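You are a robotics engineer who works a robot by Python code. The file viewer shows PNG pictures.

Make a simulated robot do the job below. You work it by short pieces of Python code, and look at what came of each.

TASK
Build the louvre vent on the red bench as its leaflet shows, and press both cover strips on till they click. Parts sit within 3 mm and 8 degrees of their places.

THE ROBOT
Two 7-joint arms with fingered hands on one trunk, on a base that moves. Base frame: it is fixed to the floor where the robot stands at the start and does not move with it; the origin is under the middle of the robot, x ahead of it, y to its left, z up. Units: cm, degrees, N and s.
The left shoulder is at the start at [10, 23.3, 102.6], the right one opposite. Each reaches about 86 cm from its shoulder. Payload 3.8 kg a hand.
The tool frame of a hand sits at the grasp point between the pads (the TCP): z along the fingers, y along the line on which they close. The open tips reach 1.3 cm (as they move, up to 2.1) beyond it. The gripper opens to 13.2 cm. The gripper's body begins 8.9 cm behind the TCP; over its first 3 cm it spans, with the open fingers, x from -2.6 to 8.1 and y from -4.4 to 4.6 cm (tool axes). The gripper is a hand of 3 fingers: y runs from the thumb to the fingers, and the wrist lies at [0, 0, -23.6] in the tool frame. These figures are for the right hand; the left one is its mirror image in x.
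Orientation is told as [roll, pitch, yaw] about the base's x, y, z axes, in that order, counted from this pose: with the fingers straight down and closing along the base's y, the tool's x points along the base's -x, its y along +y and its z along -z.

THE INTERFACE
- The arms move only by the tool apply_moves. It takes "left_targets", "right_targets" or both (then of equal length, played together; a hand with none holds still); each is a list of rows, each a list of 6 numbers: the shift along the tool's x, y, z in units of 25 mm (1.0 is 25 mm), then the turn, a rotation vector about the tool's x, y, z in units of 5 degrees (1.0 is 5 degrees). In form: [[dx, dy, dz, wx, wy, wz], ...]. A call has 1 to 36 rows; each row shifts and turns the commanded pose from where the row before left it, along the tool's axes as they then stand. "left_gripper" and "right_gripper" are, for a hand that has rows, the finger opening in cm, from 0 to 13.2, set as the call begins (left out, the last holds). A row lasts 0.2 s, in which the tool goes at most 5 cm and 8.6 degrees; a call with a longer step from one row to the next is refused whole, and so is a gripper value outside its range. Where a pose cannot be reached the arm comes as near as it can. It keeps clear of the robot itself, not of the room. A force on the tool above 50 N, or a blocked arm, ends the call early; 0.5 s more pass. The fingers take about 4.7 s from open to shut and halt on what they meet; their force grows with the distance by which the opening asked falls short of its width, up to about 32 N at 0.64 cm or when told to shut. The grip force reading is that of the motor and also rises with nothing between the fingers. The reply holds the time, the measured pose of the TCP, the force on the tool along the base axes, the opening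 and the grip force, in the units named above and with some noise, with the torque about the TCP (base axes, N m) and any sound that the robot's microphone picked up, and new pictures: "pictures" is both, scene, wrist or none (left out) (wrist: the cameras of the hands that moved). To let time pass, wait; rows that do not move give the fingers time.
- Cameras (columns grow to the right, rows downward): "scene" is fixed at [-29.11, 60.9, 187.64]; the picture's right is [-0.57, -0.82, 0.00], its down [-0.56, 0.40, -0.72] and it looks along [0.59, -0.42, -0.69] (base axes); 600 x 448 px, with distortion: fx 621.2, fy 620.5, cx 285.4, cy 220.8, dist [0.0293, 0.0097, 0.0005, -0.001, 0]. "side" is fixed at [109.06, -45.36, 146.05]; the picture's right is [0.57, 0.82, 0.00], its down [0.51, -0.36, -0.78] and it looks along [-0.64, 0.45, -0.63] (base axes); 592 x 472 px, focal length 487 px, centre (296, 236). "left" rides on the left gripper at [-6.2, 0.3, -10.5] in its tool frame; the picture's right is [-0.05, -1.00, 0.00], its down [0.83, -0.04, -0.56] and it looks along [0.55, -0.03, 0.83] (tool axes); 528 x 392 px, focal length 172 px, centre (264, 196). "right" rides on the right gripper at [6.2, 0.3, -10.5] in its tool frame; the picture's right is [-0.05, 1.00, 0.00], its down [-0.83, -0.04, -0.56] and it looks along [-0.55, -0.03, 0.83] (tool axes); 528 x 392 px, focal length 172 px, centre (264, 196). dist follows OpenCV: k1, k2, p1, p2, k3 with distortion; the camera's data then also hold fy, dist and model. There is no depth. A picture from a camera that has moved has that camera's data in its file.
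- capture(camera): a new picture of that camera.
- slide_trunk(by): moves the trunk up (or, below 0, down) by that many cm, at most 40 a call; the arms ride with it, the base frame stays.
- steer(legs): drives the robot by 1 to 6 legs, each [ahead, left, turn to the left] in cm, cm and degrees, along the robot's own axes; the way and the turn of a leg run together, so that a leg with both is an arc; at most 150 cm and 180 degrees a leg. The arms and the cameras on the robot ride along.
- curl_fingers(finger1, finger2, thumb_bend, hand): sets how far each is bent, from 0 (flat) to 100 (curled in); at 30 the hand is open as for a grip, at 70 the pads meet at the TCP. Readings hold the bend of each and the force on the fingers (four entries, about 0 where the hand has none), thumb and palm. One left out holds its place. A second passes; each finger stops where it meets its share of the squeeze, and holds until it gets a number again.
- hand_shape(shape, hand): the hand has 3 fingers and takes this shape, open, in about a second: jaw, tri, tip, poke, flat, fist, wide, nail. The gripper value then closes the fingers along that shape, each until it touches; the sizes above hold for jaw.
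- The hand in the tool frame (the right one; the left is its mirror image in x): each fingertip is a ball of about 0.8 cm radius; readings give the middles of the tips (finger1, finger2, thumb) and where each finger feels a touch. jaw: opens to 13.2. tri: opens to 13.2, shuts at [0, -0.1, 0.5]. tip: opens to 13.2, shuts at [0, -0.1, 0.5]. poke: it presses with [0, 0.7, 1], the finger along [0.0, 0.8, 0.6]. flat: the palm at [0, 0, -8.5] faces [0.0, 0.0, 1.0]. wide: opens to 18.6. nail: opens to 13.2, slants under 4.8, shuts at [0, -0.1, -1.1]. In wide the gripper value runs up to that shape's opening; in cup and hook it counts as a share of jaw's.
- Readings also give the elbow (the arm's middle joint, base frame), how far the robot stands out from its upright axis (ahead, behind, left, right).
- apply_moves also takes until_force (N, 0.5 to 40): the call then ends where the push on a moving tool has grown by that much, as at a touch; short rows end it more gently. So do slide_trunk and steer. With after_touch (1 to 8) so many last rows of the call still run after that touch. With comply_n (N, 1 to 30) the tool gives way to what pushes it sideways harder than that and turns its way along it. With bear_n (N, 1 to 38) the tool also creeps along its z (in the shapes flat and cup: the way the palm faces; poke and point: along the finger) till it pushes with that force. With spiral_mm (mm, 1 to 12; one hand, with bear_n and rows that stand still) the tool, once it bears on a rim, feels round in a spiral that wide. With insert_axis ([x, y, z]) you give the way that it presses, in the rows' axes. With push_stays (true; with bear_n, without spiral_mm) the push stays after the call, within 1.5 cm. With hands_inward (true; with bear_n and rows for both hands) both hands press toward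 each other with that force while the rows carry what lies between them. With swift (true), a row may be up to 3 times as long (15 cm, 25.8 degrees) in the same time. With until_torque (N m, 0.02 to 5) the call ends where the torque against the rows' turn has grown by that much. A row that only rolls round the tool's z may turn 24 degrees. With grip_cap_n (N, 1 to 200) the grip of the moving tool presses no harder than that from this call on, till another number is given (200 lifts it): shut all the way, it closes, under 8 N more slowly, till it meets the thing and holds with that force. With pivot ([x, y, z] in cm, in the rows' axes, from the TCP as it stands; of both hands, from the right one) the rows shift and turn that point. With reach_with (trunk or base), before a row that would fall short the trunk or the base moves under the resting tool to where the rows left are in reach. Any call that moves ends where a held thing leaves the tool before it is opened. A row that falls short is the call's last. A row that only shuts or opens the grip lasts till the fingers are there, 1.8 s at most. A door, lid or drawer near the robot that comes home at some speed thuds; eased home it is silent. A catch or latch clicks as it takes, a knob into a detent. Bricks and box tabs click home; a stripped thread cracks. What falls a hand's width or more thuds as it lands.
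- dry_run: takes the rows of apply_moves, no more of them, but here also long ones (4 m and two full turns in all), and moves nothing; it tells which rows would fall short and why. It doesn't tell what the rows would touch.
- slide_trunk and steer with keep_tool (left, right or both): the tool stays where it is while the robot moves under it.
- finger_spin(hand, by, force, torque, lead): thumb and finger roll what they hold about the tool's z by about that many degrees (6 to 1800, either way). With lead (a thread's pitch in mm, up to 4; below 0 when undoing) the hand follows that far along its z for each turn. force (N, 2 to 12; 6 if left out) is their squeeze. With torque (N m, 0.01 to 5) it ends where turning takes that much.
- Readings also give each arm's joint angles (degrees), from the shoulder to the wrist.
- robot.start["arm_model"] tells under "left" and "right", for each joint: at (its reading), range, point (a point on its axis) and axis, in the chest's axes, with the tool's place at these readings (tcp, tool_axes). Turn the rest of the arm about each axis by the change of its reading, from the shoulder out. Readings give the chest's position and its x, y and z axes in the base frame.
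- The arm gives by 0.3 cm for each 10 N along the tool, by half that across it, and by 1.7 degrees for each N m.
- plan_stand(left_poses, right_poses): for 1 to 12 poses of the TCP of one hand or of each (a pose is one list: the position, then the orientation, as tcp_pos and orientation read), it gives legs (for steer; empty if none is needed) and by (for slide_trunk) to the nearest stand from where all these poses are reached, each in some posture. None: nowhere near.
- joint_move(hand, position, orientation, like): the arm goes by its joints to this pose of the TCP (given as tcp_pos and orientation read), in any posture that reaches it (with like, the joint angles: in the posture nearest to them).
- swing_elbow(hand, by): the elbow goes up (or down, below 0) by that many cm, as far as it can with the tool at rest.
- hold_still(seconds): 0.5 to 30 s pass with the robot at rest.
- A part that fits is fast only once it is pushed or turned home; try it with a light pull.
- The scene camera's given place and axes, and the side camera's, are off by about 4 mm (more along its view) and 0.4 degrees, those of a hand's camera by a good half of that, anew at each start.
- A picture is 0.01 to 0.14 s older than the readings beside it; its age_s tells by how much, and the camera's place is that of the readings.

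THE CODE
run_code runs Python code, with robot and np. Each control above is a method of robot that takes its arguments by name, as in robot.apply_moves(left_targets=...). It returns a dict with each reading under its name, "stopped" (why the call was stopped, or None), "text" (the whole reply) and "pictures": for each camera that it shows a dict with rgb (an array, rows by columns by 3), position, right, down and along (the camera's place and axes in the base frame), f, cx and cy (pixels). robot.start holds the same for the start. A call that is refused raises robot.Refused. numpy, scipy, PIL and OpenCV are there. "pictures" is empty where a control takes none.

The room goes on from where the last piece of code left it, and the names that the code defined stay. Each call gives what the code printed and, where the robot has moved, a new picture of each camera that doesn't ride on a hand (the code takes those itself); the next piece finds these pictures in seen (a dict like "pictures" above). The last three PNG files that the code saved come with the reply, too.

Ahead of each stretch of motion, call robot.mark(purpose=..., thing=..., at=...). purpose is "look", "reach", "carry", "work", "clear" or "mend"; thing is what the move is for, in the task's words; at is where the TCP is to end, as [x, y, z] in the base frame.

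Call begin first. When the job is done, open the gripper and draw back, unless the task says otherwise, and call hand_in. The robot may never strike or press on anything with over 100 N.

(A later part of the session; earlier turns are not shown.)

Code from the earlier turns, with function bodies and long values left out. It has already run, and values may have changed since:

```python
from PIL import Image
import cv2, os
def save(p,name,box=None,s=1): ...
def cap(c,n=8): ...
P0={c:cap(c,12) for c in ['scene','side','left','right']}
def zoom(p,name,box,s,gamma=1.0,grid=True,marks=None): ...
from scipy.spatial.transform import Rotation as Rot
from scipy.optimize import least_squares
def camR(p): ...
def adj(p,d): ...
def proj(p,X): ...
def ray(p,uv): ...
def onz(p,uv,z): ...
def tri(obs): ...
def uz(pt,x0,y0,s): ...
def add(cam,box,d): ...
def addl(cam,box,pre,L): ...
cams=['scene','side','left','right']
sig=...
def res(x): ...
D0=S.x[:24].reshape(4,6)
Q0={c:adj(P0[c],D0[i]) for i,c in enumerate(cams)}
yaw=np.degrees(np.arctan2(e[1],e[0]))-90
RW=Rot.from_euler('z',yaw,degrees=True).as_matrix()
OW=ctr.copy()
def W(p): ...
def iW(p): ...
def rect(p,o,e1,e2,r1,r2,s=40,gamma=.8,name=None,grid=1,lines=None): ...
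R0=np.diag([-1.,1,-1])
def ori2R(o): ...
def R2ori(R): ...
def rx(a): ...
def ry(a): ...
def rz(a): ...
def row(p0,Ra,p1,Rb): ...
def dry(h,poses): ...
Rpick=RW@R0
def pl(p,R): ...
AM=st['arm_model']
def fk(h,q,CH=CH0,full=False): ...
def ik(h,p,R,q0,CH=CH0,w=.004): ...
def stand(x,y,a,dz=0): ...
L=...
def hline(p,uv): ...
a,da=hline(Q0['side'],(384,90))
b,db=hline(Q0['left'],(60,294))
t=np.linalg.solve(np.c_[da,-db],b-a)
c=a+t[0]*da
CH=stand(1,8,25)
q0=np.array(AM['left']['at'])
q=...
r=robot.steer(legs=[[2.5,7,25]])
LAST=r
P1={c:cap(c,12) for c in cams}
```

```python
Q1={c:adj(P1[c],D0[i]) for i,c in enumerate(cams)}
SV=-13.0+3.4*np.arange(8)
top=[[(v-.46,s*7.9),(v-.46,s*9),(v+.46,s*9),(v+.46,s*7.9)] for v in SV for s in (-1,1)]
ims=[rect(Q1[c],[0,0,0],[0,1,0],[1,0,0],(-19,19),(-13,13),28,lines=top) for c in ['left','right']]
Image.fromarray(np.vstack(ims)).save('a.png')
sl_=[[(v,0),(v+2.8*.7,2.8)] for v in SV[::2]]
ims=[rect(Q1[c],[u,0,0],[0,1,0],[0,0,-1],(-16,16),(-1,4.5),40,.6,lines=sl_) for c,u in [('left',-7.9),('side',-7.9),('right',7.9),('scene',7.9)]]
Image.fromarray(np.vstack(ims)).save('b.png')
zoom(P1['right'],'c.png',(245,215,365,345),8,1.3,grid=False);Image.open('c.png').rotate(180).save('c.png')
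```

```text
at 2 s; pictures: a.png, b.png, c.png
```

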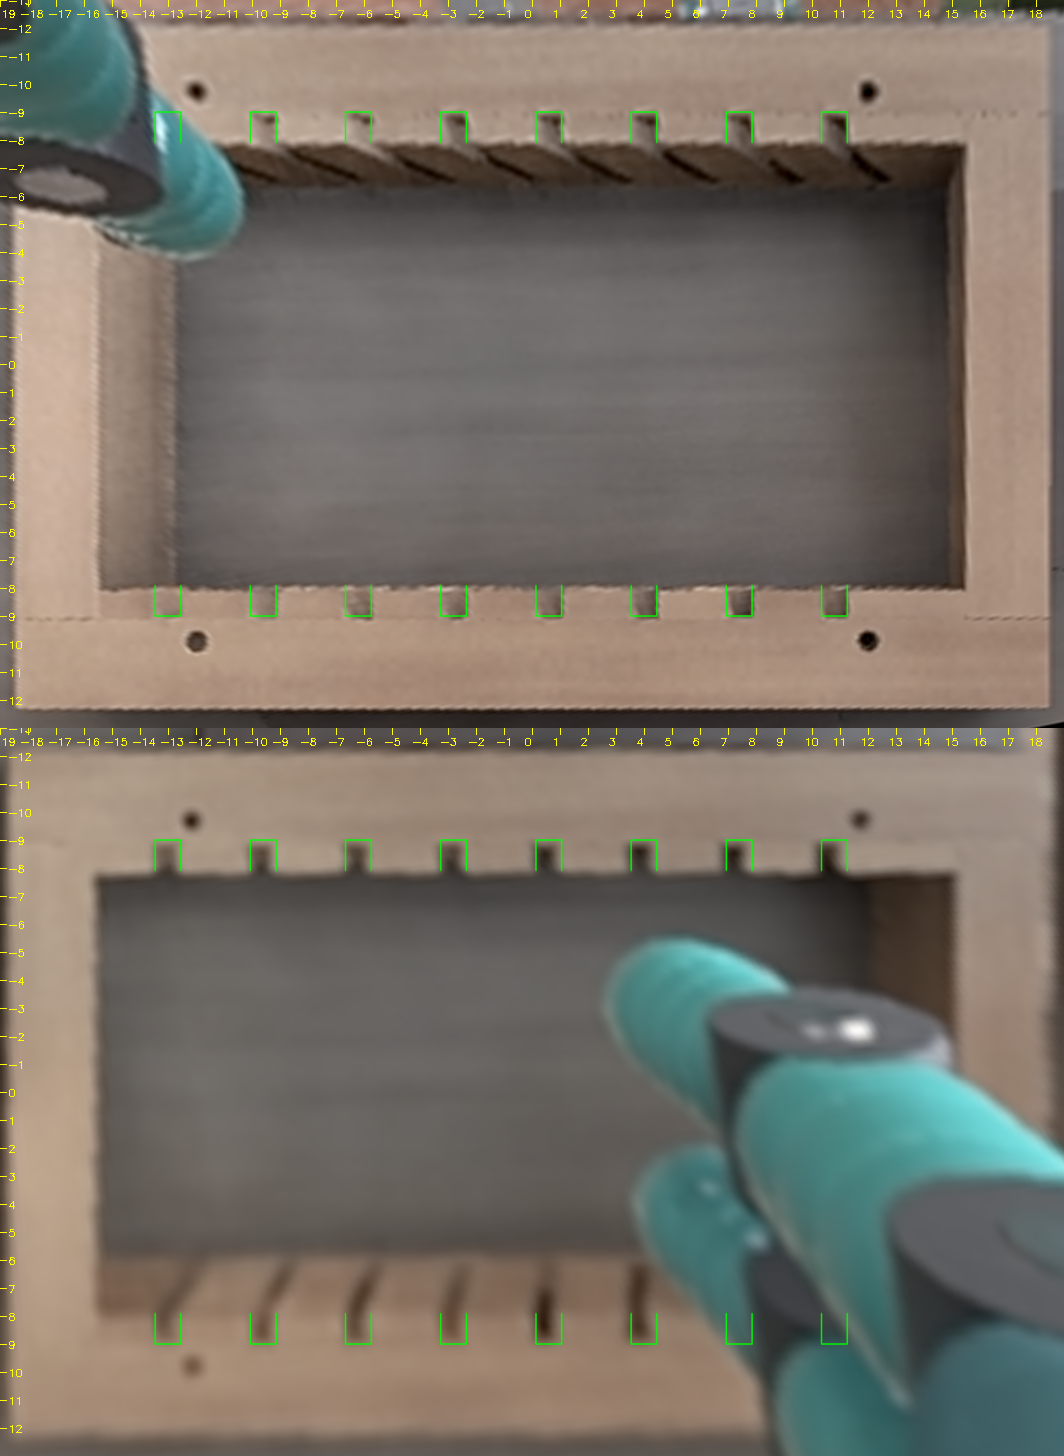

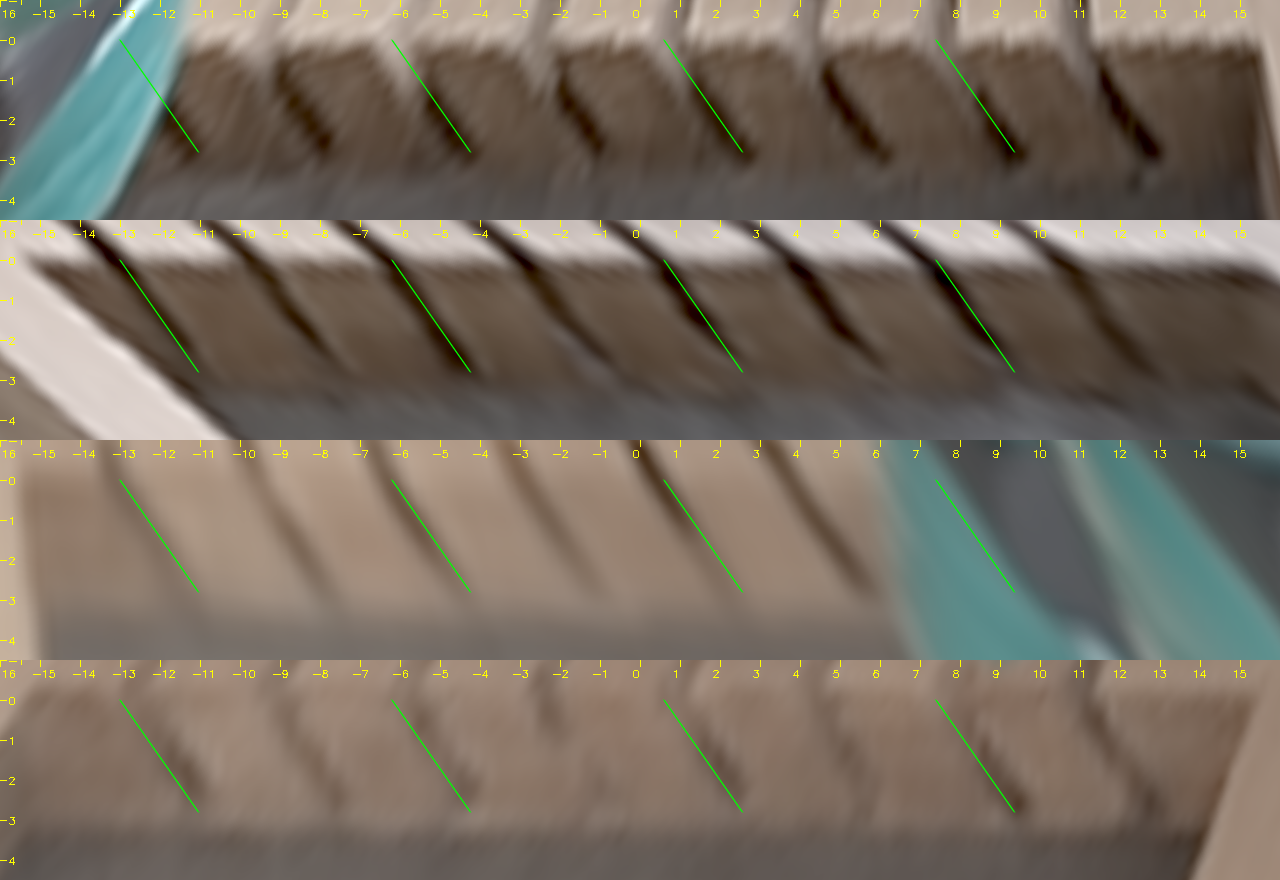

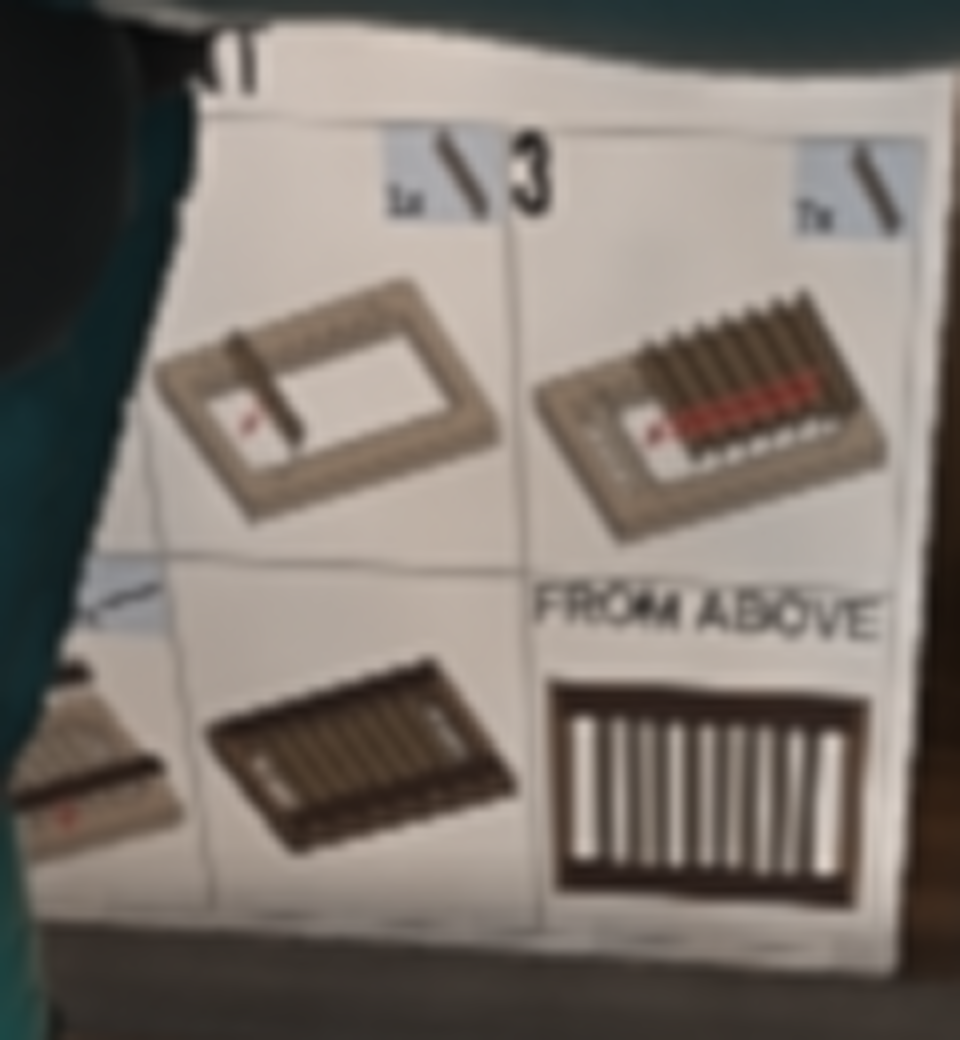

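```python
def read(n=6,cam='side'):
    rs=[robot.capture(camera=cam) for i in range(n)];return rs
rs=read(4,'right');print([ (x.get('right_tcp_pos'),x.get('right_orientation'),x['pictures']['right']['position'],x['pictures']['right']['along'],x.get('right_wrist_force')) for x in rs])
def pose(h,r=None):
    r=r or LAST; return np.array(r[h+'_tcp_pos'],float),ori2R(r[h+'_orientation'])
from scipy.spatial.transform import Slerp
from scipy.interpolate import BSpline
def ease(n,k=.25):
    t=(np.arange(n)+.5)/n; v=np.minimum(1,np.minimum(t,1-t)/k); return np.cumsum(v)/v.sum()
def curve(pts,Ra,Rb,n=None,rspan=(0,1),vmax=3.6,wmax=6.5,k=.25):
    pts=np.array(pts,float);deg=min(len(pts)-1,2)
    kn=np.r_[[0]*deg,np.linspace(0,1,len(pts)-deg+1),[1]*deg]
    c=BSpline(kn,pts,deg)(np.linspace(0,1,400));s=np.r_[0,np.cumsum(np.linalg.norm(np.diff(c,axis=0),axis=1))]+np.arange(400)*1e-9
    rv=Rot.from_matrix(Ra.T@Rb).as_rotvec()
    for m in ([n] if n else range(1,37)):
        f=ease(m,k);Pp=np.array([np.interp(f*s[-1],s,c[:,i]) for i in range(3)]).T
        g=np.clip((f-rspan[0])/(rspan[1]-rspan[0]),0,1)
        if rspan!=(0,1): g=.5*g+.5*(3*g*g-2*g**3)
        if np.diff(np.r_[0,f]).max()*s[-1]<=vmax and np.diff(np.r_[0,g]).max()*np.degrees(np.linalg.norm(rv))<=wmax: break
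    return [(Pp[i],Ra@Rot.from_rotvec(rv*g[i]).as_matrix()) for i in range(len(f))]
def rows(p0,poses):
    p,R=p0;out=[]
    for p1,R1 in poses: out.append([float(x) for x in row(p,R,p1,R1)]);p,R=p1,R1
    return out
def show(r,h='right'):
    p,R=pose(h,r)
    snd=[l for l in r['text'].split('\n') if not l.startswith(('left_','right_','time_s','trunk','robot x','stands','chest'))]
    print(h,'t',r['time_s'],'W',iW(p).round(2),'ori',R2ori(RW.T@R).round(1),'F',(np.array(r[h+'_wrist_force'])@RW).round(1),'T',(np.array(r[h+'_ft_torque'])@RW).round(2),'grip',r[h+'_grip_width'],r[h+'_grip_force'],r[h+'_finger forces'],'stop',r['stopped'],snd)
def mv(**kw):
    global LAST
    LAST=robot.apply_moves(**kw)
    for h in ('left','right'):
        if h+'_targets' in kw: show(LAST,h)
    return LAST
def mark(pu,th,p): robot.mark(purpose=pu,thing=th,at=[float(x) for x in W(p)])
pr=pose('right');pl_=pose('left')
RR=rows(pr,curve([pr[0],W([-4.35,-25.96,12]),W([-4.35,-25.96,3.5])],pr[1],Rpick,16,rspan=(0,.8)))
LL=rows(pl_,curve([pl_[0],W([0,24,9])],pl_[1],RW@rz(90)@R0,16))
print(robot.dry_run(left_targets=LL,right_targets=RR)['text'])
```

```text
[(None, None, array([ 32.35,   3.38, 118.43]), array([ 0.5153,  0.2041, -0.8323]), None), (None, None, array([ 32.35,   3.38, 118.43]), array([ 0.5153,  0.2041, -0.8323]), None), (None, None, array([ 32.35,   3.38, 118.43]), array([ 0.5153,  0.2041, -0.8323]), None), (None, None, array([ 32.35,   3.38, 118.43]), array([ 0.5153,  0.2041, -0.8323]), None)]
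every row is in reach
left fingertips at the last pose, as now bent (base frame): [[27.8, 48.8, 90.8], [28.4, 46.5, 90.8], [42.4, 51.8, 90.9]]
right fingertips at the last pose, as now bent (base frame): [[41.6, 7.3, 85.3], [43.9, 8.0, 85.3], [46.9, -6.7, 85.4]]
at 2 s; pictures: scene, side
```

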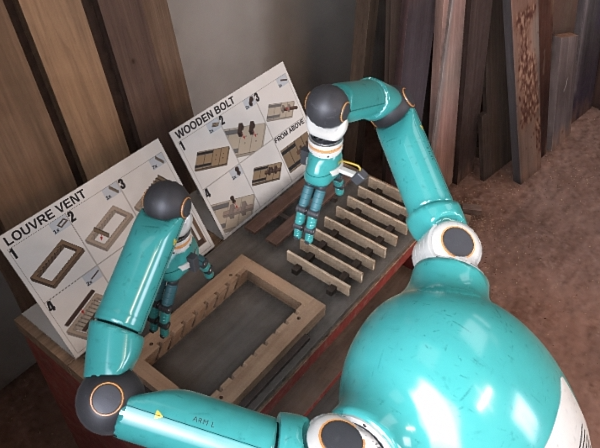

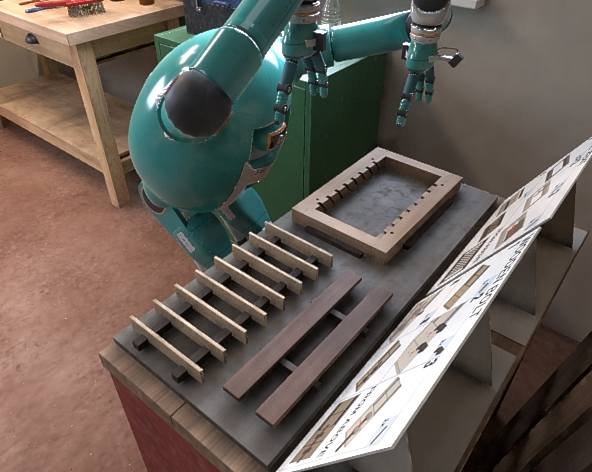

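```python
mark('reach','first slat',[-4.35,-25.96,0])
r=mv(left_targets=LL,right_targets=RR,right_gripper=2.6);print(r['text'])
P2={c:cap(c,12) for c in cams};S2=r
zoom(P2['left'],'a.png',(0,0,528,392),2,.8);zoom(P2['right'],'b.png',(0,0,528,392),2,.8)
```

```text
left t 5.4 W [ 0.06 24.06  9.13] ori [ 0.1  0.  90.1] F [-0.4 -0.2  0.3] T [-0.03  0.01  0.  ] grip 13.21 0.0 [0.0, 0.1, 0.0, 0.0, 0.0, 0.0] stop None ["left joints allow a turn about the tool's z of: [220.0, -120.0]", "right joints allow a turn about the tool's z of: [180.0, -160.0]"]
right t 5.4 W [ -4.64 -25.73   3.61] ori [0.3 0.1 0.4] F [0.2 0.4 0. ] T [-0.    0.03 -0.02] grip 2.65 0.1 [0.0, 0.1, 0.0, 0.0, 0.1, 0.1] stop None ["left joints allow a turn about the tool's z of: [220.0, -120.0]", "right joints allow a turn about the tool's z of: [180.0, -160.0]"]
time_s: 5.4
left_tcp_pos: [35.26, 49.71, 91.31]
left_orientation: [0.1, 0.0, 106.2]
left_wrist_force: [-0.3, -0.3, 0.3]
left_ft_torque: [-0.03, 0.0, 0.0]
left_grip_width: 13.21
left_grip_force: 0.0
left_shape: jaw
left_bend: [30.0, 30.0, 30.0]
left_finger forces: [0.0, 0.1, 0.0, 0.0, 0.0, 0.0]
left_fingertips: [[-1.16, 7.41, 0.55], [1.23, 7.43, 0.53], [0.0, -7.53, 0.42]]
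left_joint angles: [127.9, 82.5, -78.0, 109.1, -71.9, 94.7, 47.7]
left_elbow: [8.21, 62.75, 111.52]
right_tcp_pos: [44.57, 0.57, 85.79]
right_orientation: [0.3, 0.1, 16.5]
right_wrist_force: [0.1, 0.4, 0.0]
right_ft_torque: [-0.01, 0.03, -0.02]
right_grip_width: 2.65
right_grip_force: 0.1
right_shape: jaw
right_bend: [63.0, 63.0, 62.0]
right_finger forces: [0.0, 0.1, 0.0, 0.0, 0.1, 0.1]
right_fingertips: [[1.17, 2.01, 0.54], [-1.19, 1.91, 0.5], [0.0, -2.27, 0.42]]
right_joint angles: [114.2, 95.0, -67.5, 137.8, 106.7, -87.9, -11.6]
right_elbow: [44.3, -29.26, 109.73]
left joints allow a turn about the tool's z of: [220.0, -120.0]
right joints allow a turn about the tool's z of: [180.0, -160.0]
trunk travel left (down, up): [-31.7, 16.4]
robot x, y, heading: [0.91, 7.71, 24.8]
stands out: [57.4, 28.6, 54.1, 58.2]
chest position: [5.74, 9.55, 101.71]
chest axes: [[0.7749, 0.3559, -0.5224], [-0.4174, 0.9087, 0.0], [0.4747, 0.218, 0.8527]]
at 5 s; pictures: scene, side, a.png, b.png
```

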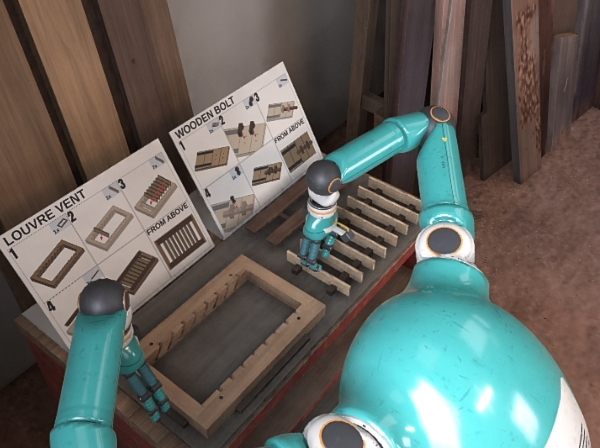

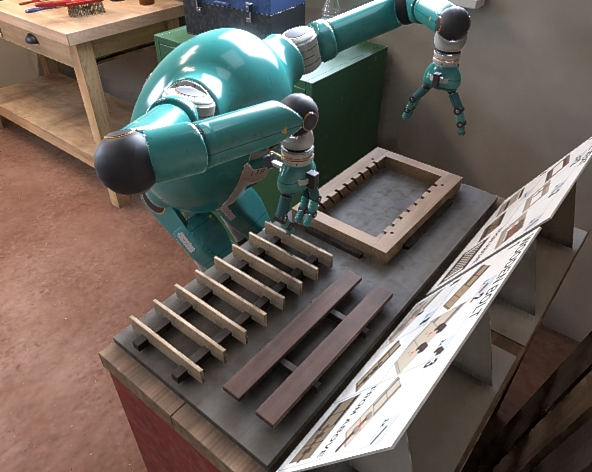

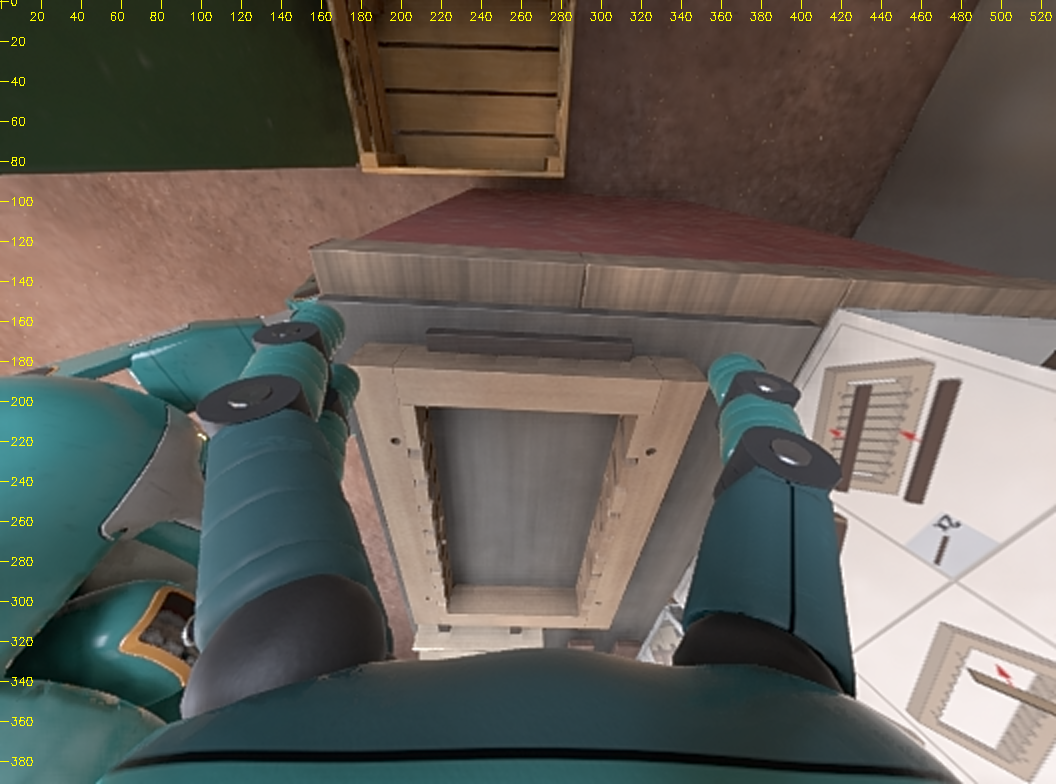

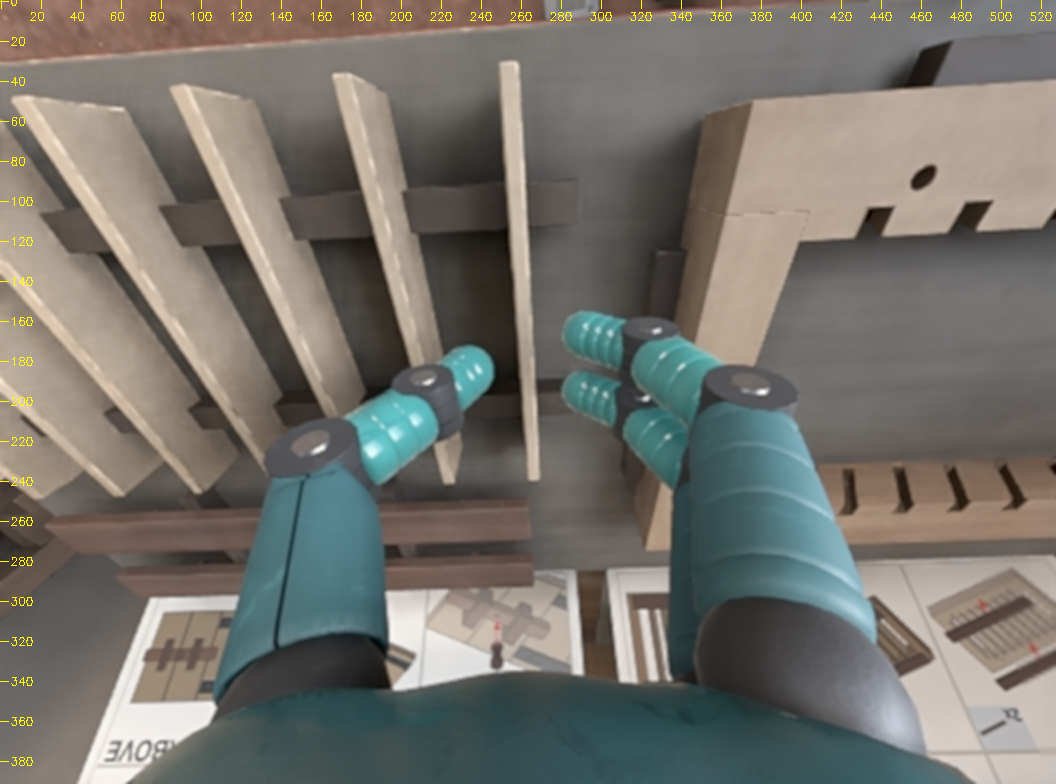

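```python
from scipy.ndimage import map_coordinates, gaussian_filter1d
pn=cap('right',12);print(pn['position'],P2['right']['position'],pn['along'],P2['right']['along'])
P2['right']=pn;P2['left']=cap('left',12)
Q2={c:adj(P2[c],D0[i]) for i,c in enumerate(cams)}
# thumb geometry
p,R=pose('right')
for uv in [(233,185),(211,191),(156,226),(150,335)]:
    o=R.T@(P2['right']['position']-p);d=R.T@ray(P2['right'],uv)
    print([(o+d*(x-o[0])/d[0]).round(2) for x in (0,.8)])
slats=[[(v-.3,-13.25),(v+.3,-13.25),(v+.3,4.55),(v-.3,4.55),(v-.3,-13.25)] for v in -25.96-5*np.arange(8)]
rect(Q2['right'],[0,0,.15],[0,1,0],[1,0,0],(-43,-22),(-15,6),50,name='a.png',lines=slats)
rect(Q2['right'],[0,0,0],[0,1,0],[1,0,0],(-21,-2),(-14,14),45,name='b.png',lines=top)
zoom(P2['scene'],'c.png',(90,130,230,300),7,1)
```

```text
[38.58 -0.89 96.25] [38.58 -0.89 96.25] [ 0.5383  0.1324 -0.8323] [ 0.5383  0.1324 -0.8323]
[array([ 0.  , -2.2 ,  0.34]), array([ 0.8 , -1.87, -1.06])]
[array([ 0.  , -3.64, -0.36]), array([ 0.8 , -3.12, -1.67])]
[array([ 0.  , -5.76, -3.71]), array([ 0.8 , -4.96, -4.58])]
[array([ 0.  , -3.39, -8.5 ]), array([ 0.8 , -2.9 , -8.75])]
at 5 s; pictures: a.png, b.png, c.png
```

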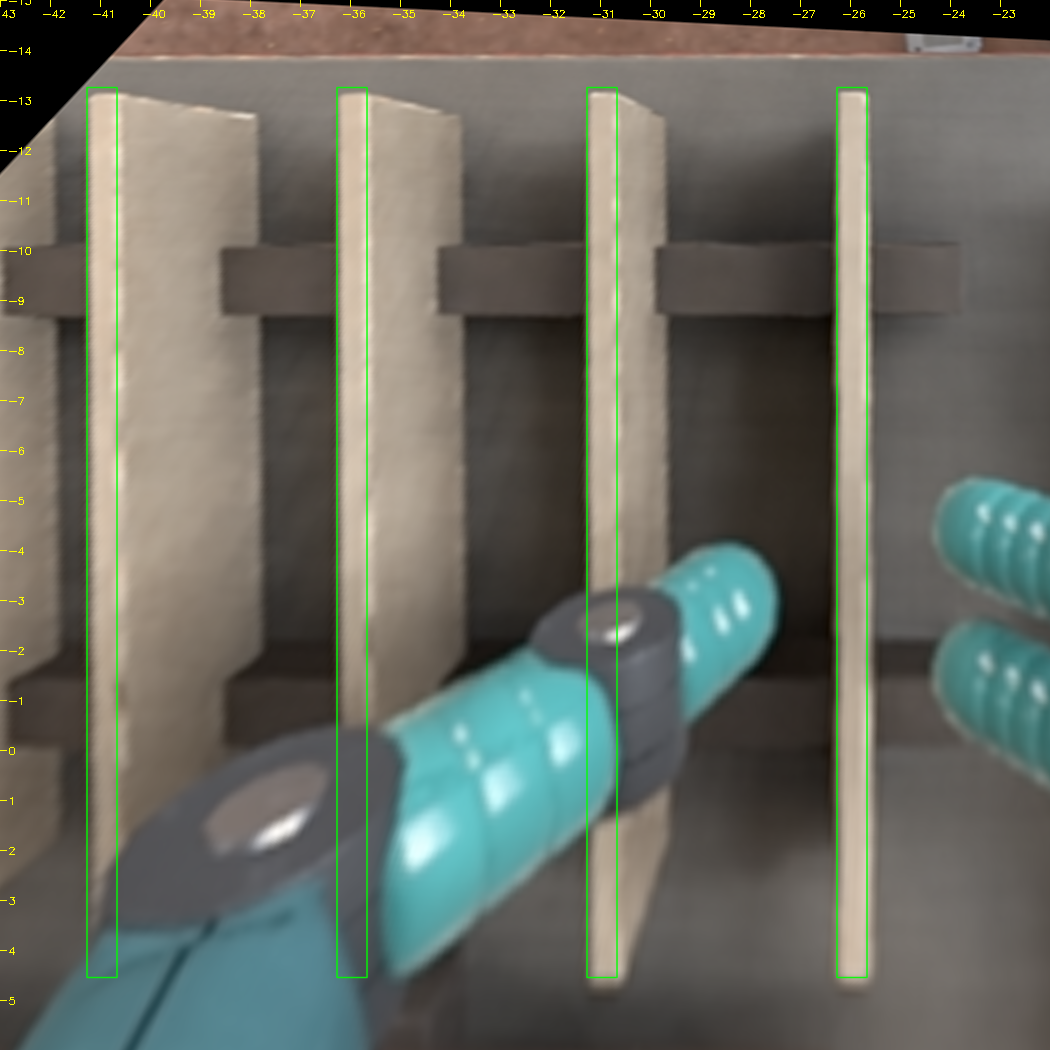

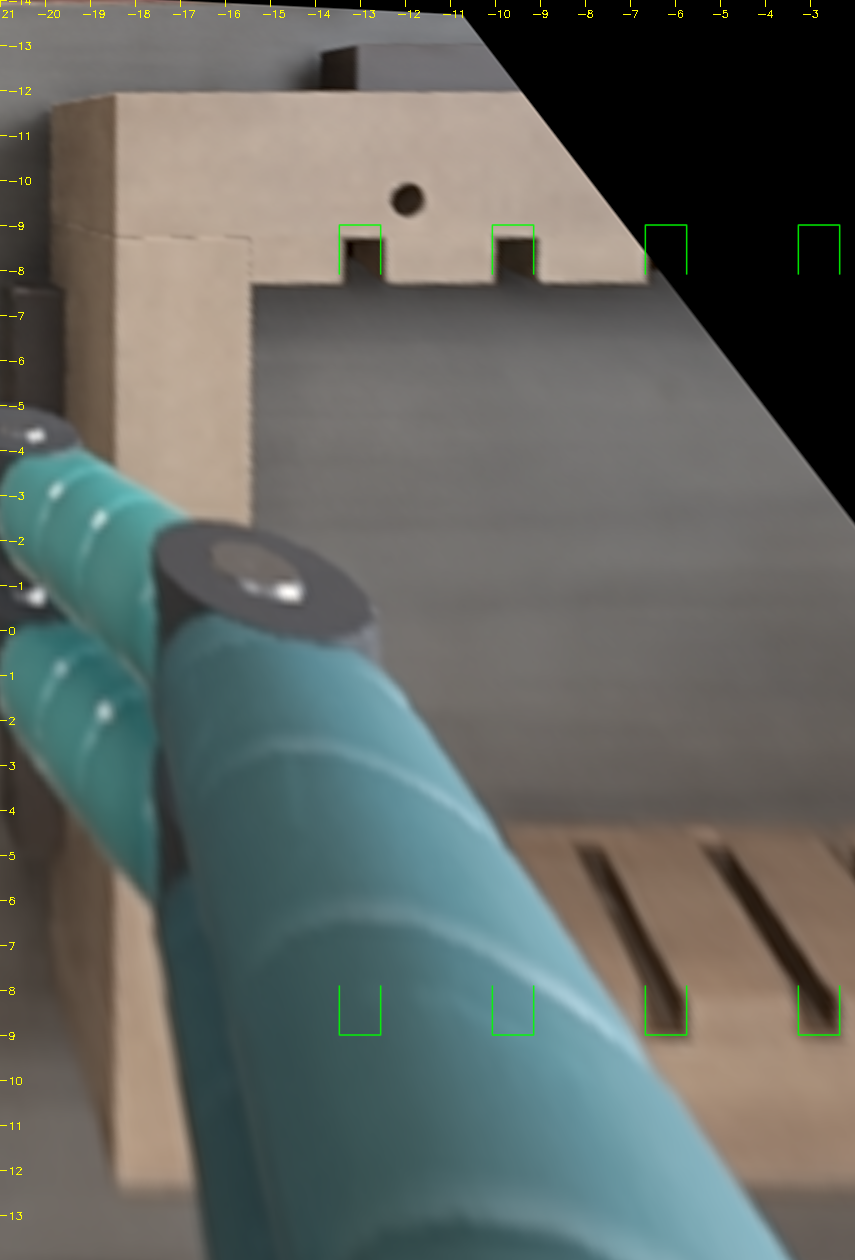

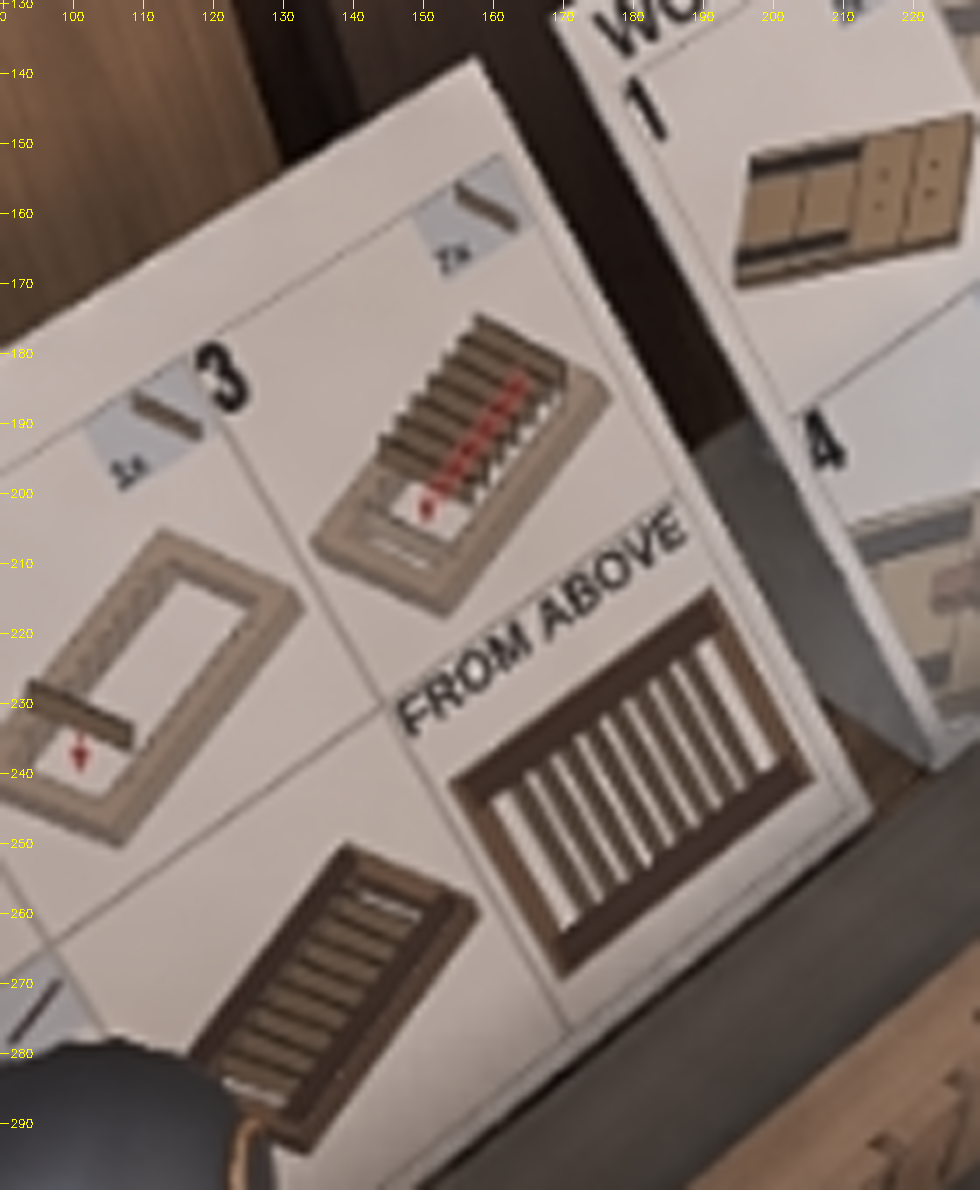

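```python
def samp(p,uv):
    im=p['rgbf'];sh=uv.shape[:-1];u=uv.reshape(-1,2).astype(np.float32)
    return np.stack([map_coordinates(im[...,c],[u[:,1],u[:,0]],order=1,mode='nearest') for c in range(3)],-1).reshape(*sh,3)
def tealmask(p):
    if 'teal' not in p:
        im=p['rgbf'];m=((im[...,1]-im[...,0]>14)&(im[...,2]-im[...,0]>14)).astype(np.uint8)
        m=cv2.morphologyEx(m,cv2.MORPH_CLOSE,np.ones((5,5),np.uint8))
        p['teal']=cv2.dilate(m,np.ones((5,5),np.uint8))>0
    return p['teal']
def edge(p,A,B,inw,ts,rng=2.5,pol=1,mn=6,wood=True):
    """A,B base coords; inw: 3D dir to the bright side. returns list (t,uv,normal)"""
    out=[];H,Wd=p['rgbf'].shape[:2];tm=tealmask(p)
    for t in ts:
        X=A+(B-A)*t
        if (X-p['position'])@p['along']<2: continue
        u=proj(p,X);d=proj(p,X+(B-A)*.01)-u;d/=np.linalg.norm(d);n=np.array([-d[1],d[0]])
        if n@(proj(p,X+.05*inw)-u)<0:n=-n
        if not(1.5<u[0]<Wd-2.5 and 1.5<u[1]<H-2.5):continue
        s=np.arange(-rng-1.5,rng+1.51,.25)
        U=u+s[:,None,None]*n+np.array([-.8,0,.8])[None,:,None]*d
        Ui=np.clip(np.round(U[:,1]).astype(int),0,[Wd-1,H-1])
        if tm[Ui[:,1],Ui[:,0]].any():continue
        c=samp(p,U).mean(1);g=gaussian_filter1d(c@[.6,.3,.1],2.5,order=1,mode='nearest')*4*pol
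        i=6+np.argmax(g[6:-6])
        if i in(6,len(g)-7) or g[i]<mn:continue
        ci=c[min(i+6,len(c)-1)]
        if wood and not ci[0]>ci[2]*1.08:continue
        o=.5*(g[i-1]-g[i+1])/(g[i-1]-2*g[i]+g[i+1])
        out.append((t,u+(s[i]+o*.25)*n,n))
    return out
def blob(p,X,rad=.75):
    a=np.linspace(-rad,rad,41);X=np.array(X,float)
    for it in range(3):
        A,B=np.meshgrid(a,a);G=X+A[...,None]*RW[:,0]+B[...,None]*RW[:,1];uv=proj(p,G)
        H,Wd=p['rgbf'].shape[:2]
        if uv.min()<0 or uv[...,0].max()>Wd-1 or uv[...,1].max()>H-1:return None
        if tealmask(p)[uv[...,1].astype(int),uv[...,0].astype(int)].any():return None
        I=samp(p,uv)[...,0];r=np.hypot(A,B);bg=np.median(I[(r>.85*rad)&(r<rad)])
        w=np.clip(bg-I,0,None)*(r<rad)
        if w.max()<.2*bg:return None
        w=np.clip(w-.3*w.max(),0,.35*w.max());X=(G*w[...,None]).sum((0,1))/w.sum()
    return proj(p,X)
G=dict(uo=12.2,vo=18.45,ui=7.9,vi=15.45,uh=9.8,vh=12.0,us=8.95,v0=-13.0,pit=3.4,mw=.46)
def fsegs(G):
    S=[]
    for s in(-1,1):
        S.append(('out',[s*G['uo'],-G['vo'],0],[s*G['uo'],G['vo'],0],[-s,0,0],20))
        S.append(('out',[-G['uo'],s*G['vo'],0],[G['uo'],s*G['vo'],0],[0,-s,0],16))
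        S.append(('in',[-G['ui'],s*G['vi'],0],[G['ui'],s*G['vi'],0],[0,s,0],14))
        for i in range(8):
            v=G['v0']+G['pit']*i;m=G['mw']
            S.append(('in',[s*G['ui'],v+m+.4,0],[s*G['ui'],v+G['pit']-m-.3,0],[s,0,0],2))
            S.append(('slot',[s*G['us'],v-m*.5,0],[s*G['us'],v+m*.5,0],[s,0,0],2))
            for k in(-1,1): S.append(('slot',[s*(G['ui']+.25),v+k*m,0],[s*(G['us']-.25),v+k*m,0],[0,k,0],2))
    return S
def fmeas(q,rng=3):
    M=[]
    for j,(ty,A,B,iw,n) in enumerate(fsegs(G)):
        A=W(A);B=W(B)
        if ty=='slot' and np.linalg.norm(proj(q,A+RW[:,0])-proj(q,A))<6:continue
        for t,uv,nn in edge(q,A,B,RW@iw,(np.arange(n)+.5)/n,rng): M.append((j,t,*uv,*nn))
    H=[(a,b,blob(q,W([a*G['uh'],b*G['vh'],0]))) for a in(-1,1) for b in(-1,1)]
    return np.array(M),[h for h in H if h[2] is not None]
VIEWS=[('scene',P2['scene']),('side',P1['side'])]+[(c,Pk[c]) for Pk in(P0,P1,P2) for c in('left','right')]
DC={c:D0[i].copy() for i,c in enumerate(cams)}
def calib(iters=2):
    global OW,RW,yaw,G,DC,DV
    DV=np.zeros((len(VIEWS),6));gk=list(G)
    for it in range(iters):
        MS=[fmeas(adj(adj(p,DC[c]),DV[i]),4 if it==0 else 2) for i,(c,p) in enumerate(VIEWS)]
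        def res(x,split=False):
            O=x[:3];R=rz(x[3]);g=dict(zip(gk,x[4:14]));D=dict(zip(cams,x[14:38].reshape(4,6)));dv=x[38:].reshape(-1,6)
            S=fsegs(g);A=np.array([s[1] for s in S]);B=np.array([s[2] for s in S]);r=[]
            for i,(c,p) in enumerate(VIEWS):
                q=adj(adj(p,D[c]),dv[i]);M,H=MS[i];j=M[:,0].astype(int)
                X=O+(A[j]+(B[j]-A[j])*M[:,1:2])@R.T
                e=((proj(q,X)-M[:,2:4])*M[:,4:6]).sum(1)/.4
                r.append(np.r_[e,np.ravel([(proj(q,O+R@[a*g['uh'],b*g['vh'],0])-uv)/.15 for a,b,uv in H])])
            if split:return r
            r=[np.sign(e)*np.sqrt(np.log1p(e*e)) for e in r]
            return np.concatenate(r+[D[c]/sig[c] for c in cams]+[(dv/[.025,.025,.025,.04,.04,.04]).ravel()])
        x0=np.r_[OW,yaw,list(G.values()),np.ravel([DC[c] for c in cams]),DV.ravel()]
        s=least_squares(res,x0,diff_step=None,max_nfev=30);x=s.x
        OW=x[:3];yaw=x[3];RW=rz(yaw);G=dict(zip(gk,x[4:14]));DC=dict(zip(cams,x[14:38].reshape(4,6)));DV=x[38:].reshape(-1,6)
    sd=np.sqrt(np.diag(np.linalg.pinv(s.jac.T@s.jac)))
    print(OW.round(3),round(yaw,3),sd[:4].round(3),{k:round(float(v),3) for k,v in G.items()});print({c:DC[c].round(2) for c in cams});print(DV.round(2))
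    print([(len(e),round(float(np.median(abs(e))*.4),2)) for e in res(x,True)])
calib(3)
```

```text
[42.032 26.798 82.171] 16.26 [0.035 0.033 0.135 0.065] {'uo': 12.217, 'vo': 18.523, 'ui': 7.963, 'vi': 15.502, 'uh': 9.796, 'vh': 12.015, 'us': 8.995, 'v0': -12.995, 'pit': 3.404, 'mw': 0.463}
{'scene': array([-0.04, -0.13, -0.89,  0.02, -0.21,  0.08]), 'side': array([ 0.04,  0.06,  0.43,  0.08,  0.23, -0.4 ]), 'left': array([-0.18,  0.03, -0.16,  0.06,  0.07, -0.04]), 'right': array([ 0.02, -0.04,  0.28, -0.18, -0.05,  0.2 ])}
[[-0.   -0.   -0.    0.   -0.    0.  ]
 [ 0.    0.    0.    0.    0.   -0.01]
 [-0.02 -0.01 -0.01  0.03 -0.01 -0.  ]
 [-0.01 -0.    0.01  0.   -0.05 -0.01]
 [ 0.01  0.01  0.   -0.01  0.03 -0.01]
 [ 0.04  0.02 -0.   -0.03  0.06  0.03]
 [-0.    0.    0.   -0.01 -0.01  0.01]
 [-0.03 -0.02 -0.01  0.02 -0.01 -0.01]]
[(120, 0.07), (123, 0.07), (159, 0.07), (64, 0.11), (176, 0.1), (110, 0.2), (148, 0.13), (72, 0.14)]
at 5 s; pictures: none, as the robot has not moved
```

```python
import itertools
def cal(p,c): return adj(p,DC[c])
def bedges(h):
    E=[]
    for ax in range(3):
        o=[i for i in range(3) if i!=ax]
        for s1,s2 in itertools.product((-1,1),(-1,1)):
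            A=np.zeros(3);A[o[0]]=s1;A[o[1]]=s2;B=A.copy();A[ax]=-1;B[ax]=1
            n1=np.zeros(3);n1[o[0]]=s1;n2=np.zeros(3);n2[o[1]]=s2
            E.append((A*h,B*h,n1,n2,ax))
    return E
def bmeas(q,c,R,h,rng=3,ns=(24,2,5),pol=1,mn=6,wood=True):
    M=[];cp=R.T@(q['position']-c)
    for j,(A,B,n1,n2,ax) in enumerate(bedges(h)):
        v1=(cp-A)@n1>0;v2=(cp-A)@n2>0
        if v1==v2:continue
        n=ns[ax];ts=(np.arange(n)+1)/(n+1)
        if n==2:ts=np.array([.42,.58])
        for t,uv,nn in edge(q,c+R@A,c+R@B,-R@(n1+n2),ts,rng,pol,mn,wood):M.append((j,t,*uv,*nn))
    return np.array(M).reshape(-1,6)
def bres(q,c,R,h,M):
    if not len(M):return np.zeros(0)
    E=bedges(h);A=np.array([e[0] for e in E]);B=np.array([e[1] for e in E]);j=M[:,0].astype(int)
    X=c+(A[j]+(B[j]-A[j])*M[:,1:2])@R.T
    return ((proj(q,X)-M[:,2:4])*M[:,4:6]).sum(1)
def rob(e): return np.sign(e)*np.sqrt(np.log1p(e*e))
def bfit(qs,c,R,h,sp=(.3,.3,.3),sr=(2,2,2),sh=(.001,.001,.001),rngs=(4,2,2),**kw):
    x=np.zeros(9);sg=np.r_[sp,sr,sh]
    def un(x):return c+R@x[:3],R@Rot.from_rotvec(np.radians(x[3:6])).as_matrix(),h+x[6:]
    for rng in rngs:
        Ms=[bmeas(q,*un(x),rng,**kw) for q in qs]
        s=least_squares(lambda x:np.concatenate([rob(bres(q,*un(x),M)/(.4 if rng<3 else 1)) for q,M in zip(qs,Ms)]+[x/sg]),x);x=s.x
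    sd=np.sqrt(np.diag(np.linalg.inv(s.jac.T@s.jac)))
    return (*un(x),sd,[(len(M),round(float(np.median(abs(bres(q,*un(x),M)))),2) if len(M) else 0) for q,M in zip(qs,Ms)])
def blines(q,c,R,h): return [proj(q,np.array([c+R@A,c+R@B])) for A,B,_,_,_ in bedges(h)]
def rv(R): return np.degrees(Rot.from_matrix(R).as_rotvec())
HS=np.array([8.9,.3,1.65])
qs=[cal(P2['right'],'right'),cal(P1['right'],'right'),cal(P0['left'],'left'),cal(P0['right'],'right'),cal(P0['side'],'side'),cal(P0['scene'],'scene')]
SL=[]
for i in range(8):
    c,R,h,sd,inf=bfit(qs,W([-4.55,-26.1-5*i,-1.5]),RW,HS,sh=(.2,.1,.2))
    SL.append((c,R,h));print(i,iW(c).round(2),rv(RW.T@R).round(1),(2*h).round(2),sd[:3].round(2),inf)
print(iW(pose('right')[0]))
```

```text
0 [ -4.54 -26.01  -1.42] [-1.6 -0.2  0. ] [17.74  0.65  3.09] [0.01 0.01 0.02] [(52, 0.18), (62, 0.68), (59, 0.16), (55, 0.23), (48, 0.29), (56, 0.09)]
1 [ -4.54 -31.    -1.44] [-1.2 -0.3  0. ] [17.7   0.66  3.07] [0.01 0.01 0.01] [(45, 0.42), (61, 0.61), (58, 0.13), (43, 0.31), (47, 0.19), (56, 0.12)]
2 [ -4.53 -35.99  -1.47] [-0.6 -0.2 -0.1] [17.73  0.65  3.06] [0.01 0.01 0.01] [(41, 0.25), (60, 0.63), (51, 0.16), (62, 0.3), (49, 0.1), (56, 0.22)]
3 [ -4.54 -41.02  -1.49] [-0.4 -0.2 -0. ] [17.73  0.74  2.95] [0.01 0.01 0.01] [(46, 0.31), (55, 0.4), (57, 0.1), (62, 0.16), (48, 0.09), (56, 0.2)]
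4 [ -4.56 -46.02  -1.48] [0.2 0.1 0. ] [17.84  0.73  2.95] [0.01 0.01 0.01] [(43, 0.69), (57, 0.42), (59, 0.07), (62, 0.18), (47, 0.11), (56, 0.22)]
5 [ -4.51 -51.02  -1.46] [0.9 0.1 0. ] [17.73  0.83  2.85] [0.01 0.01 0.01] [(17, 0.24), (57, 0.33), (58, 0.15), (62, 0.19), (49, 0.08), (56, 0.15)]
6 [ -4.5  -56.02  -1.44] [ 1.2  0.  -0. ] [17.9   0.75  2.98] [0.01 0.01 0.01] [(16, 1.01), (58, 0.19), (38, 0.26), (62, 0.16), (48, 0.09), (47, 0.15)]
7 [ -4.49 -61.01  -1.43] [ 0.5  0.  -0. ] [17.83  0.64  3.14] [0.02 0.01 0.01] [(1, 1.0), (57, 0.09), (13, 0.11), (62, 0.19), (50, 0.08), (37, 0.3)]
[ -4.90801227 -25.88977237   3.61924919]
at 5 s; pictures: none, as the robot has not moved
```

```python
RAD=.1
def bres(q,c,R,h,M,rad=None):
    if not len(M):return np.zeros(0)
    rad=RAD if rad is None else rad
    E=bedges(h-rad);A=np.array([e[0] for e in E]);B=np.array([e[1] for e in E]);j=M[:,0].astype(int)
    N=np.array([e[2]+e[3] for e in E])[j]@R.T
    X=c+(A[j]+(B[j]-A[j])*M[:,1:2])@R.T
    n=np.cross((B[j]-A[j])@R.T,X-q['position']);n/=np.linalg.norm(n,axis=1)[:,None];n*=np.sign((n*N).sum(1))[:,None]
    return ((proj(q,X+rad*n)-M[:,2:4])*M[:,4:6]).sum(1)
SP=np.array([[*iW(c)[:2],0,0] for c,R,h in SL]);SG=np.array([-1.45,8.9,.3,1.6,.1])
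def calib2(iters=2):
    global OW,RW,yaw,G,DC,DV,SP,SG
    gk=list(G);nv=len(VIEWS);DV=np.zeros((nv,6))
    def sl(O,R,sp,sg):return O+R@[sp[0],sp[1],sg[0]],R@rz(sp[3])@rx(sp[2]),sg[1:4]
    for it in range(iters):
        qq=[adj(adj(p,DC[c]),DV[i]) for i,(c,p) in enumerate(VIEWS)]
        MS=[fmeas(q,2) for q in qq]
        MB=[[bmeas(q,*sl(OW,RW,sp,SG),2,ns=(10,2,3)) if (i<8 and i!=6) else [] for sp in SP] for i,q in enumerate(qq)]
        def res(x,split=False):
            O=x[:3];R=rz(x[3]);g=dict(zip(gk,x[4:14]));D=dict(zip(cams,x[14:38].reshape(4,6)));sp=x[38:70].reshape(8,4);sg=x[70:75];dv=x[75:].reshape(-1,6)
            S=fsegs(g);A=np.array([s[1] for s in S]);B=np.array([s[2] for s in S]);r=[];bx=[sl(O,R,s,sg) for s in sp]
            for i,(c,p) in enumerate(VIEWS):
                q=adj(adj(p,D[c]),dv[i]);M,H=MS[i];j=M[:,0].astype(int)
                X=O+(A[j]+(B[j]-A[j])*M[:,1:2])@R.T
                e=((proj(q,X)-M[:,2:4])*M[:,4:6]).sum(1)/.4
                r.append(np.r_[e,np.ravel([(proj(q,O+R@[a*g['uh'],b*g['vh'],0])-uv)/.15 for a,b,uv in H])])
                r.append(np.concatenate([bres(q,*b,m,sg[4])/.5 for b,m in zip(bx,MB[i])]+[[0]]))
            if split:return r
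            return np.concatenate([rob(e) for e in r]+[D[c]/sig[c] for c in cams]+[(dv/[.025,.025,.025,.04,.04,.04]).ravel(),sp[:,2:].ravel()/.5])
        x0=np.r_[OW,yaw,list(G.values()),np.ravel([DC[c] for c in cams]),SP.ravel(),SG,DV.ravel()]
        s=least_squares(res,x0,max_nfev=8);x=s.x
        OW=x[:3];yaw=x[3];RW=rz(yaw);G=dict(zip(gk,x[4:14]));DC=dict(zip(cams,x[14:38].reshape(4,6)));SP=x[38:70].reshape(8,4);SG=x[70:75];DV=x[75:].reshape(-1,6)
    sd=np.sqrt(np.diag(np.linalg.pinv(s.jac.T@s.jac)))
    print(OW.round(3),round(yaw,3),sd[:4].round(3),{k:round(float(v),3) for k,v in G.items()});print({c:DC[c].round(2) for c in cams});print(DV.round(2));print(SP.round(2),SG.round(3))
    print([(len(e),round(float(np.median(abs(e))*.4),2)) for e in res(x,True)])
import time;t=time.time();calib2(2);print(time.time()-t)
print(iW(pose('right')[0]))
```

```text
[42.039 26.806 82.135] 16.257 [0.033 0.032 0.13  0.062] {'uo': 12.231, 'vo': 18.534, 'ui': 7.971, 'vi': 15.51, 'uh': 9.81, 'vh': 12.018, 'us': 9.008, 'v0': -12.999, 'pit': 3.405, 'mw': 0.463}
{'scene': array([ 0.15, -0.35, -0.98, -0.08, -0.28,  0.13]), 'side': array([ 0.13,  0.12,  0.41,  0.1 ,  0.19, -0.39]), 'left': array([-0.2 ,  0.  , -0.17,  0.05,  0.1 , -0.04]), 'right': array([ 0.04, -0.07,  0.28, -0.18, -0.11,  0.24])}
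[[ 0.   -0.   -0.   -0.   -0.    0.  ]
 [ 0.    0.    0.    0.    0.   -0.01]
 [-0.02 -0.01 -0.02  0.02 -0.    0.  ]
 [-0.01 -0.01  0.03  0.03 -0.03  0.01]
 [ 0.01  0.01  0.01 -0.01  0.02 -0.02]
 [ 0.06  0.02 -0.01 -0.04  0.06  0.02]
 [ 0.    0.    0.    0.   -0.01  0.01]
 [-0.05 -0.01 -0.02 -0.   -0.03 -0.02]]
[[-4.540e+00 -2.603e+01 -4.100e-01  1.000e-02]
 [-4.540e+00 -3.103e+01 -4.100e-01  2.000e-02]
 [-4.540e+00 -3.602e+01 -1.800e-01 -0.000e+00]
 [-4.540e+00 -4.102e+01  1.400e-01 -1.000e-02]
 [-4.550e+00 -4.602e+01  1.000e-02  4.000e-02]
 [-4.510e+00 -5.102e+01  4.000e-02 -2.000e-02]
 [-4.550e+00 -5.602e+01  1.400e-01  7.000e-02]
 [-4.520e+00 -6.102e+01  1.700e-01  8.000e-02]] [-1.443  8.934  0.34   1.582  0.099]
[(120, 0.08), (163, 0.08), (123, 0.08), (167, 0.06), (159, 0.08), (193, 0.1), (63, 0.09), (231, 0.2), (176, 0.11), (134, 0.16), (110, 0.21), (229, 0.16), (148, 0.13), (1, 0.0), (73, 0.13), (121, 0.11)]
17.09258008003235
[ -4.91467048 -25.89533065   3.65545964]
at 5 s; pictures: none, as the robot has not moved
```

```python
np.set_printoptions(suppress=True)
Rpick=RW@R0; Rins=RW@rx(35)@R0; HS=SG[1:4].copy()
def show(r,h='right'):
    p,R=pose(h,r)
    snd=[l for l in r['text'].split('\n') if not l.startswith(('left_','right_','time_s','trunk','robot x','stands','chest','left joints','right joints'))]
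    print(h,'t',r['time_s'],'W',iW(p).round(2),'ori',R2ori(RW.T@R).round(1),'F',(np.array(r[h+'_wrist_force'])@RW).round(1),'T',(np.array(r[h+'_ft_torque'])@RW).round(2),'grip',r[h+'_grip_width'],r[h+'_grip_force'],r[h+'_finger forces'],'stop',r['stopped'],snd)
def go(pts,R,h='right',n=None,rspan=(0,1),vmax=3.6,wmax=6.5,k=.25,pad=0,**kw):
    p0=pose(h);rr=rows(p0,curve([p0[0]]+[W(p) for p in pts],p0[1],R,n,rspan,vmax,wmax,k))+[[0]*6]*pad
    return mv(**{h+'_targets':rr},**kw)
mark('reach','first slat',[-4.54,-25.97,-.1])
r=go([[-4.54,-25.97,1.5],[-4.54,-25.97,-.1]],Rpick,n=5)
```

```text
right t 6.8 W [ -4.3  -26.05  -0.06] ori [-0.2 -0.1 -0.3] F [0.4 0.6 0.4] T [0.   0.01 0.  ] grip 2.68 0.0 [0.0, 0.0, 0.0, 0.1, 0.1, 0.0] stop None []
at 7 s; pictures: scene, side
```

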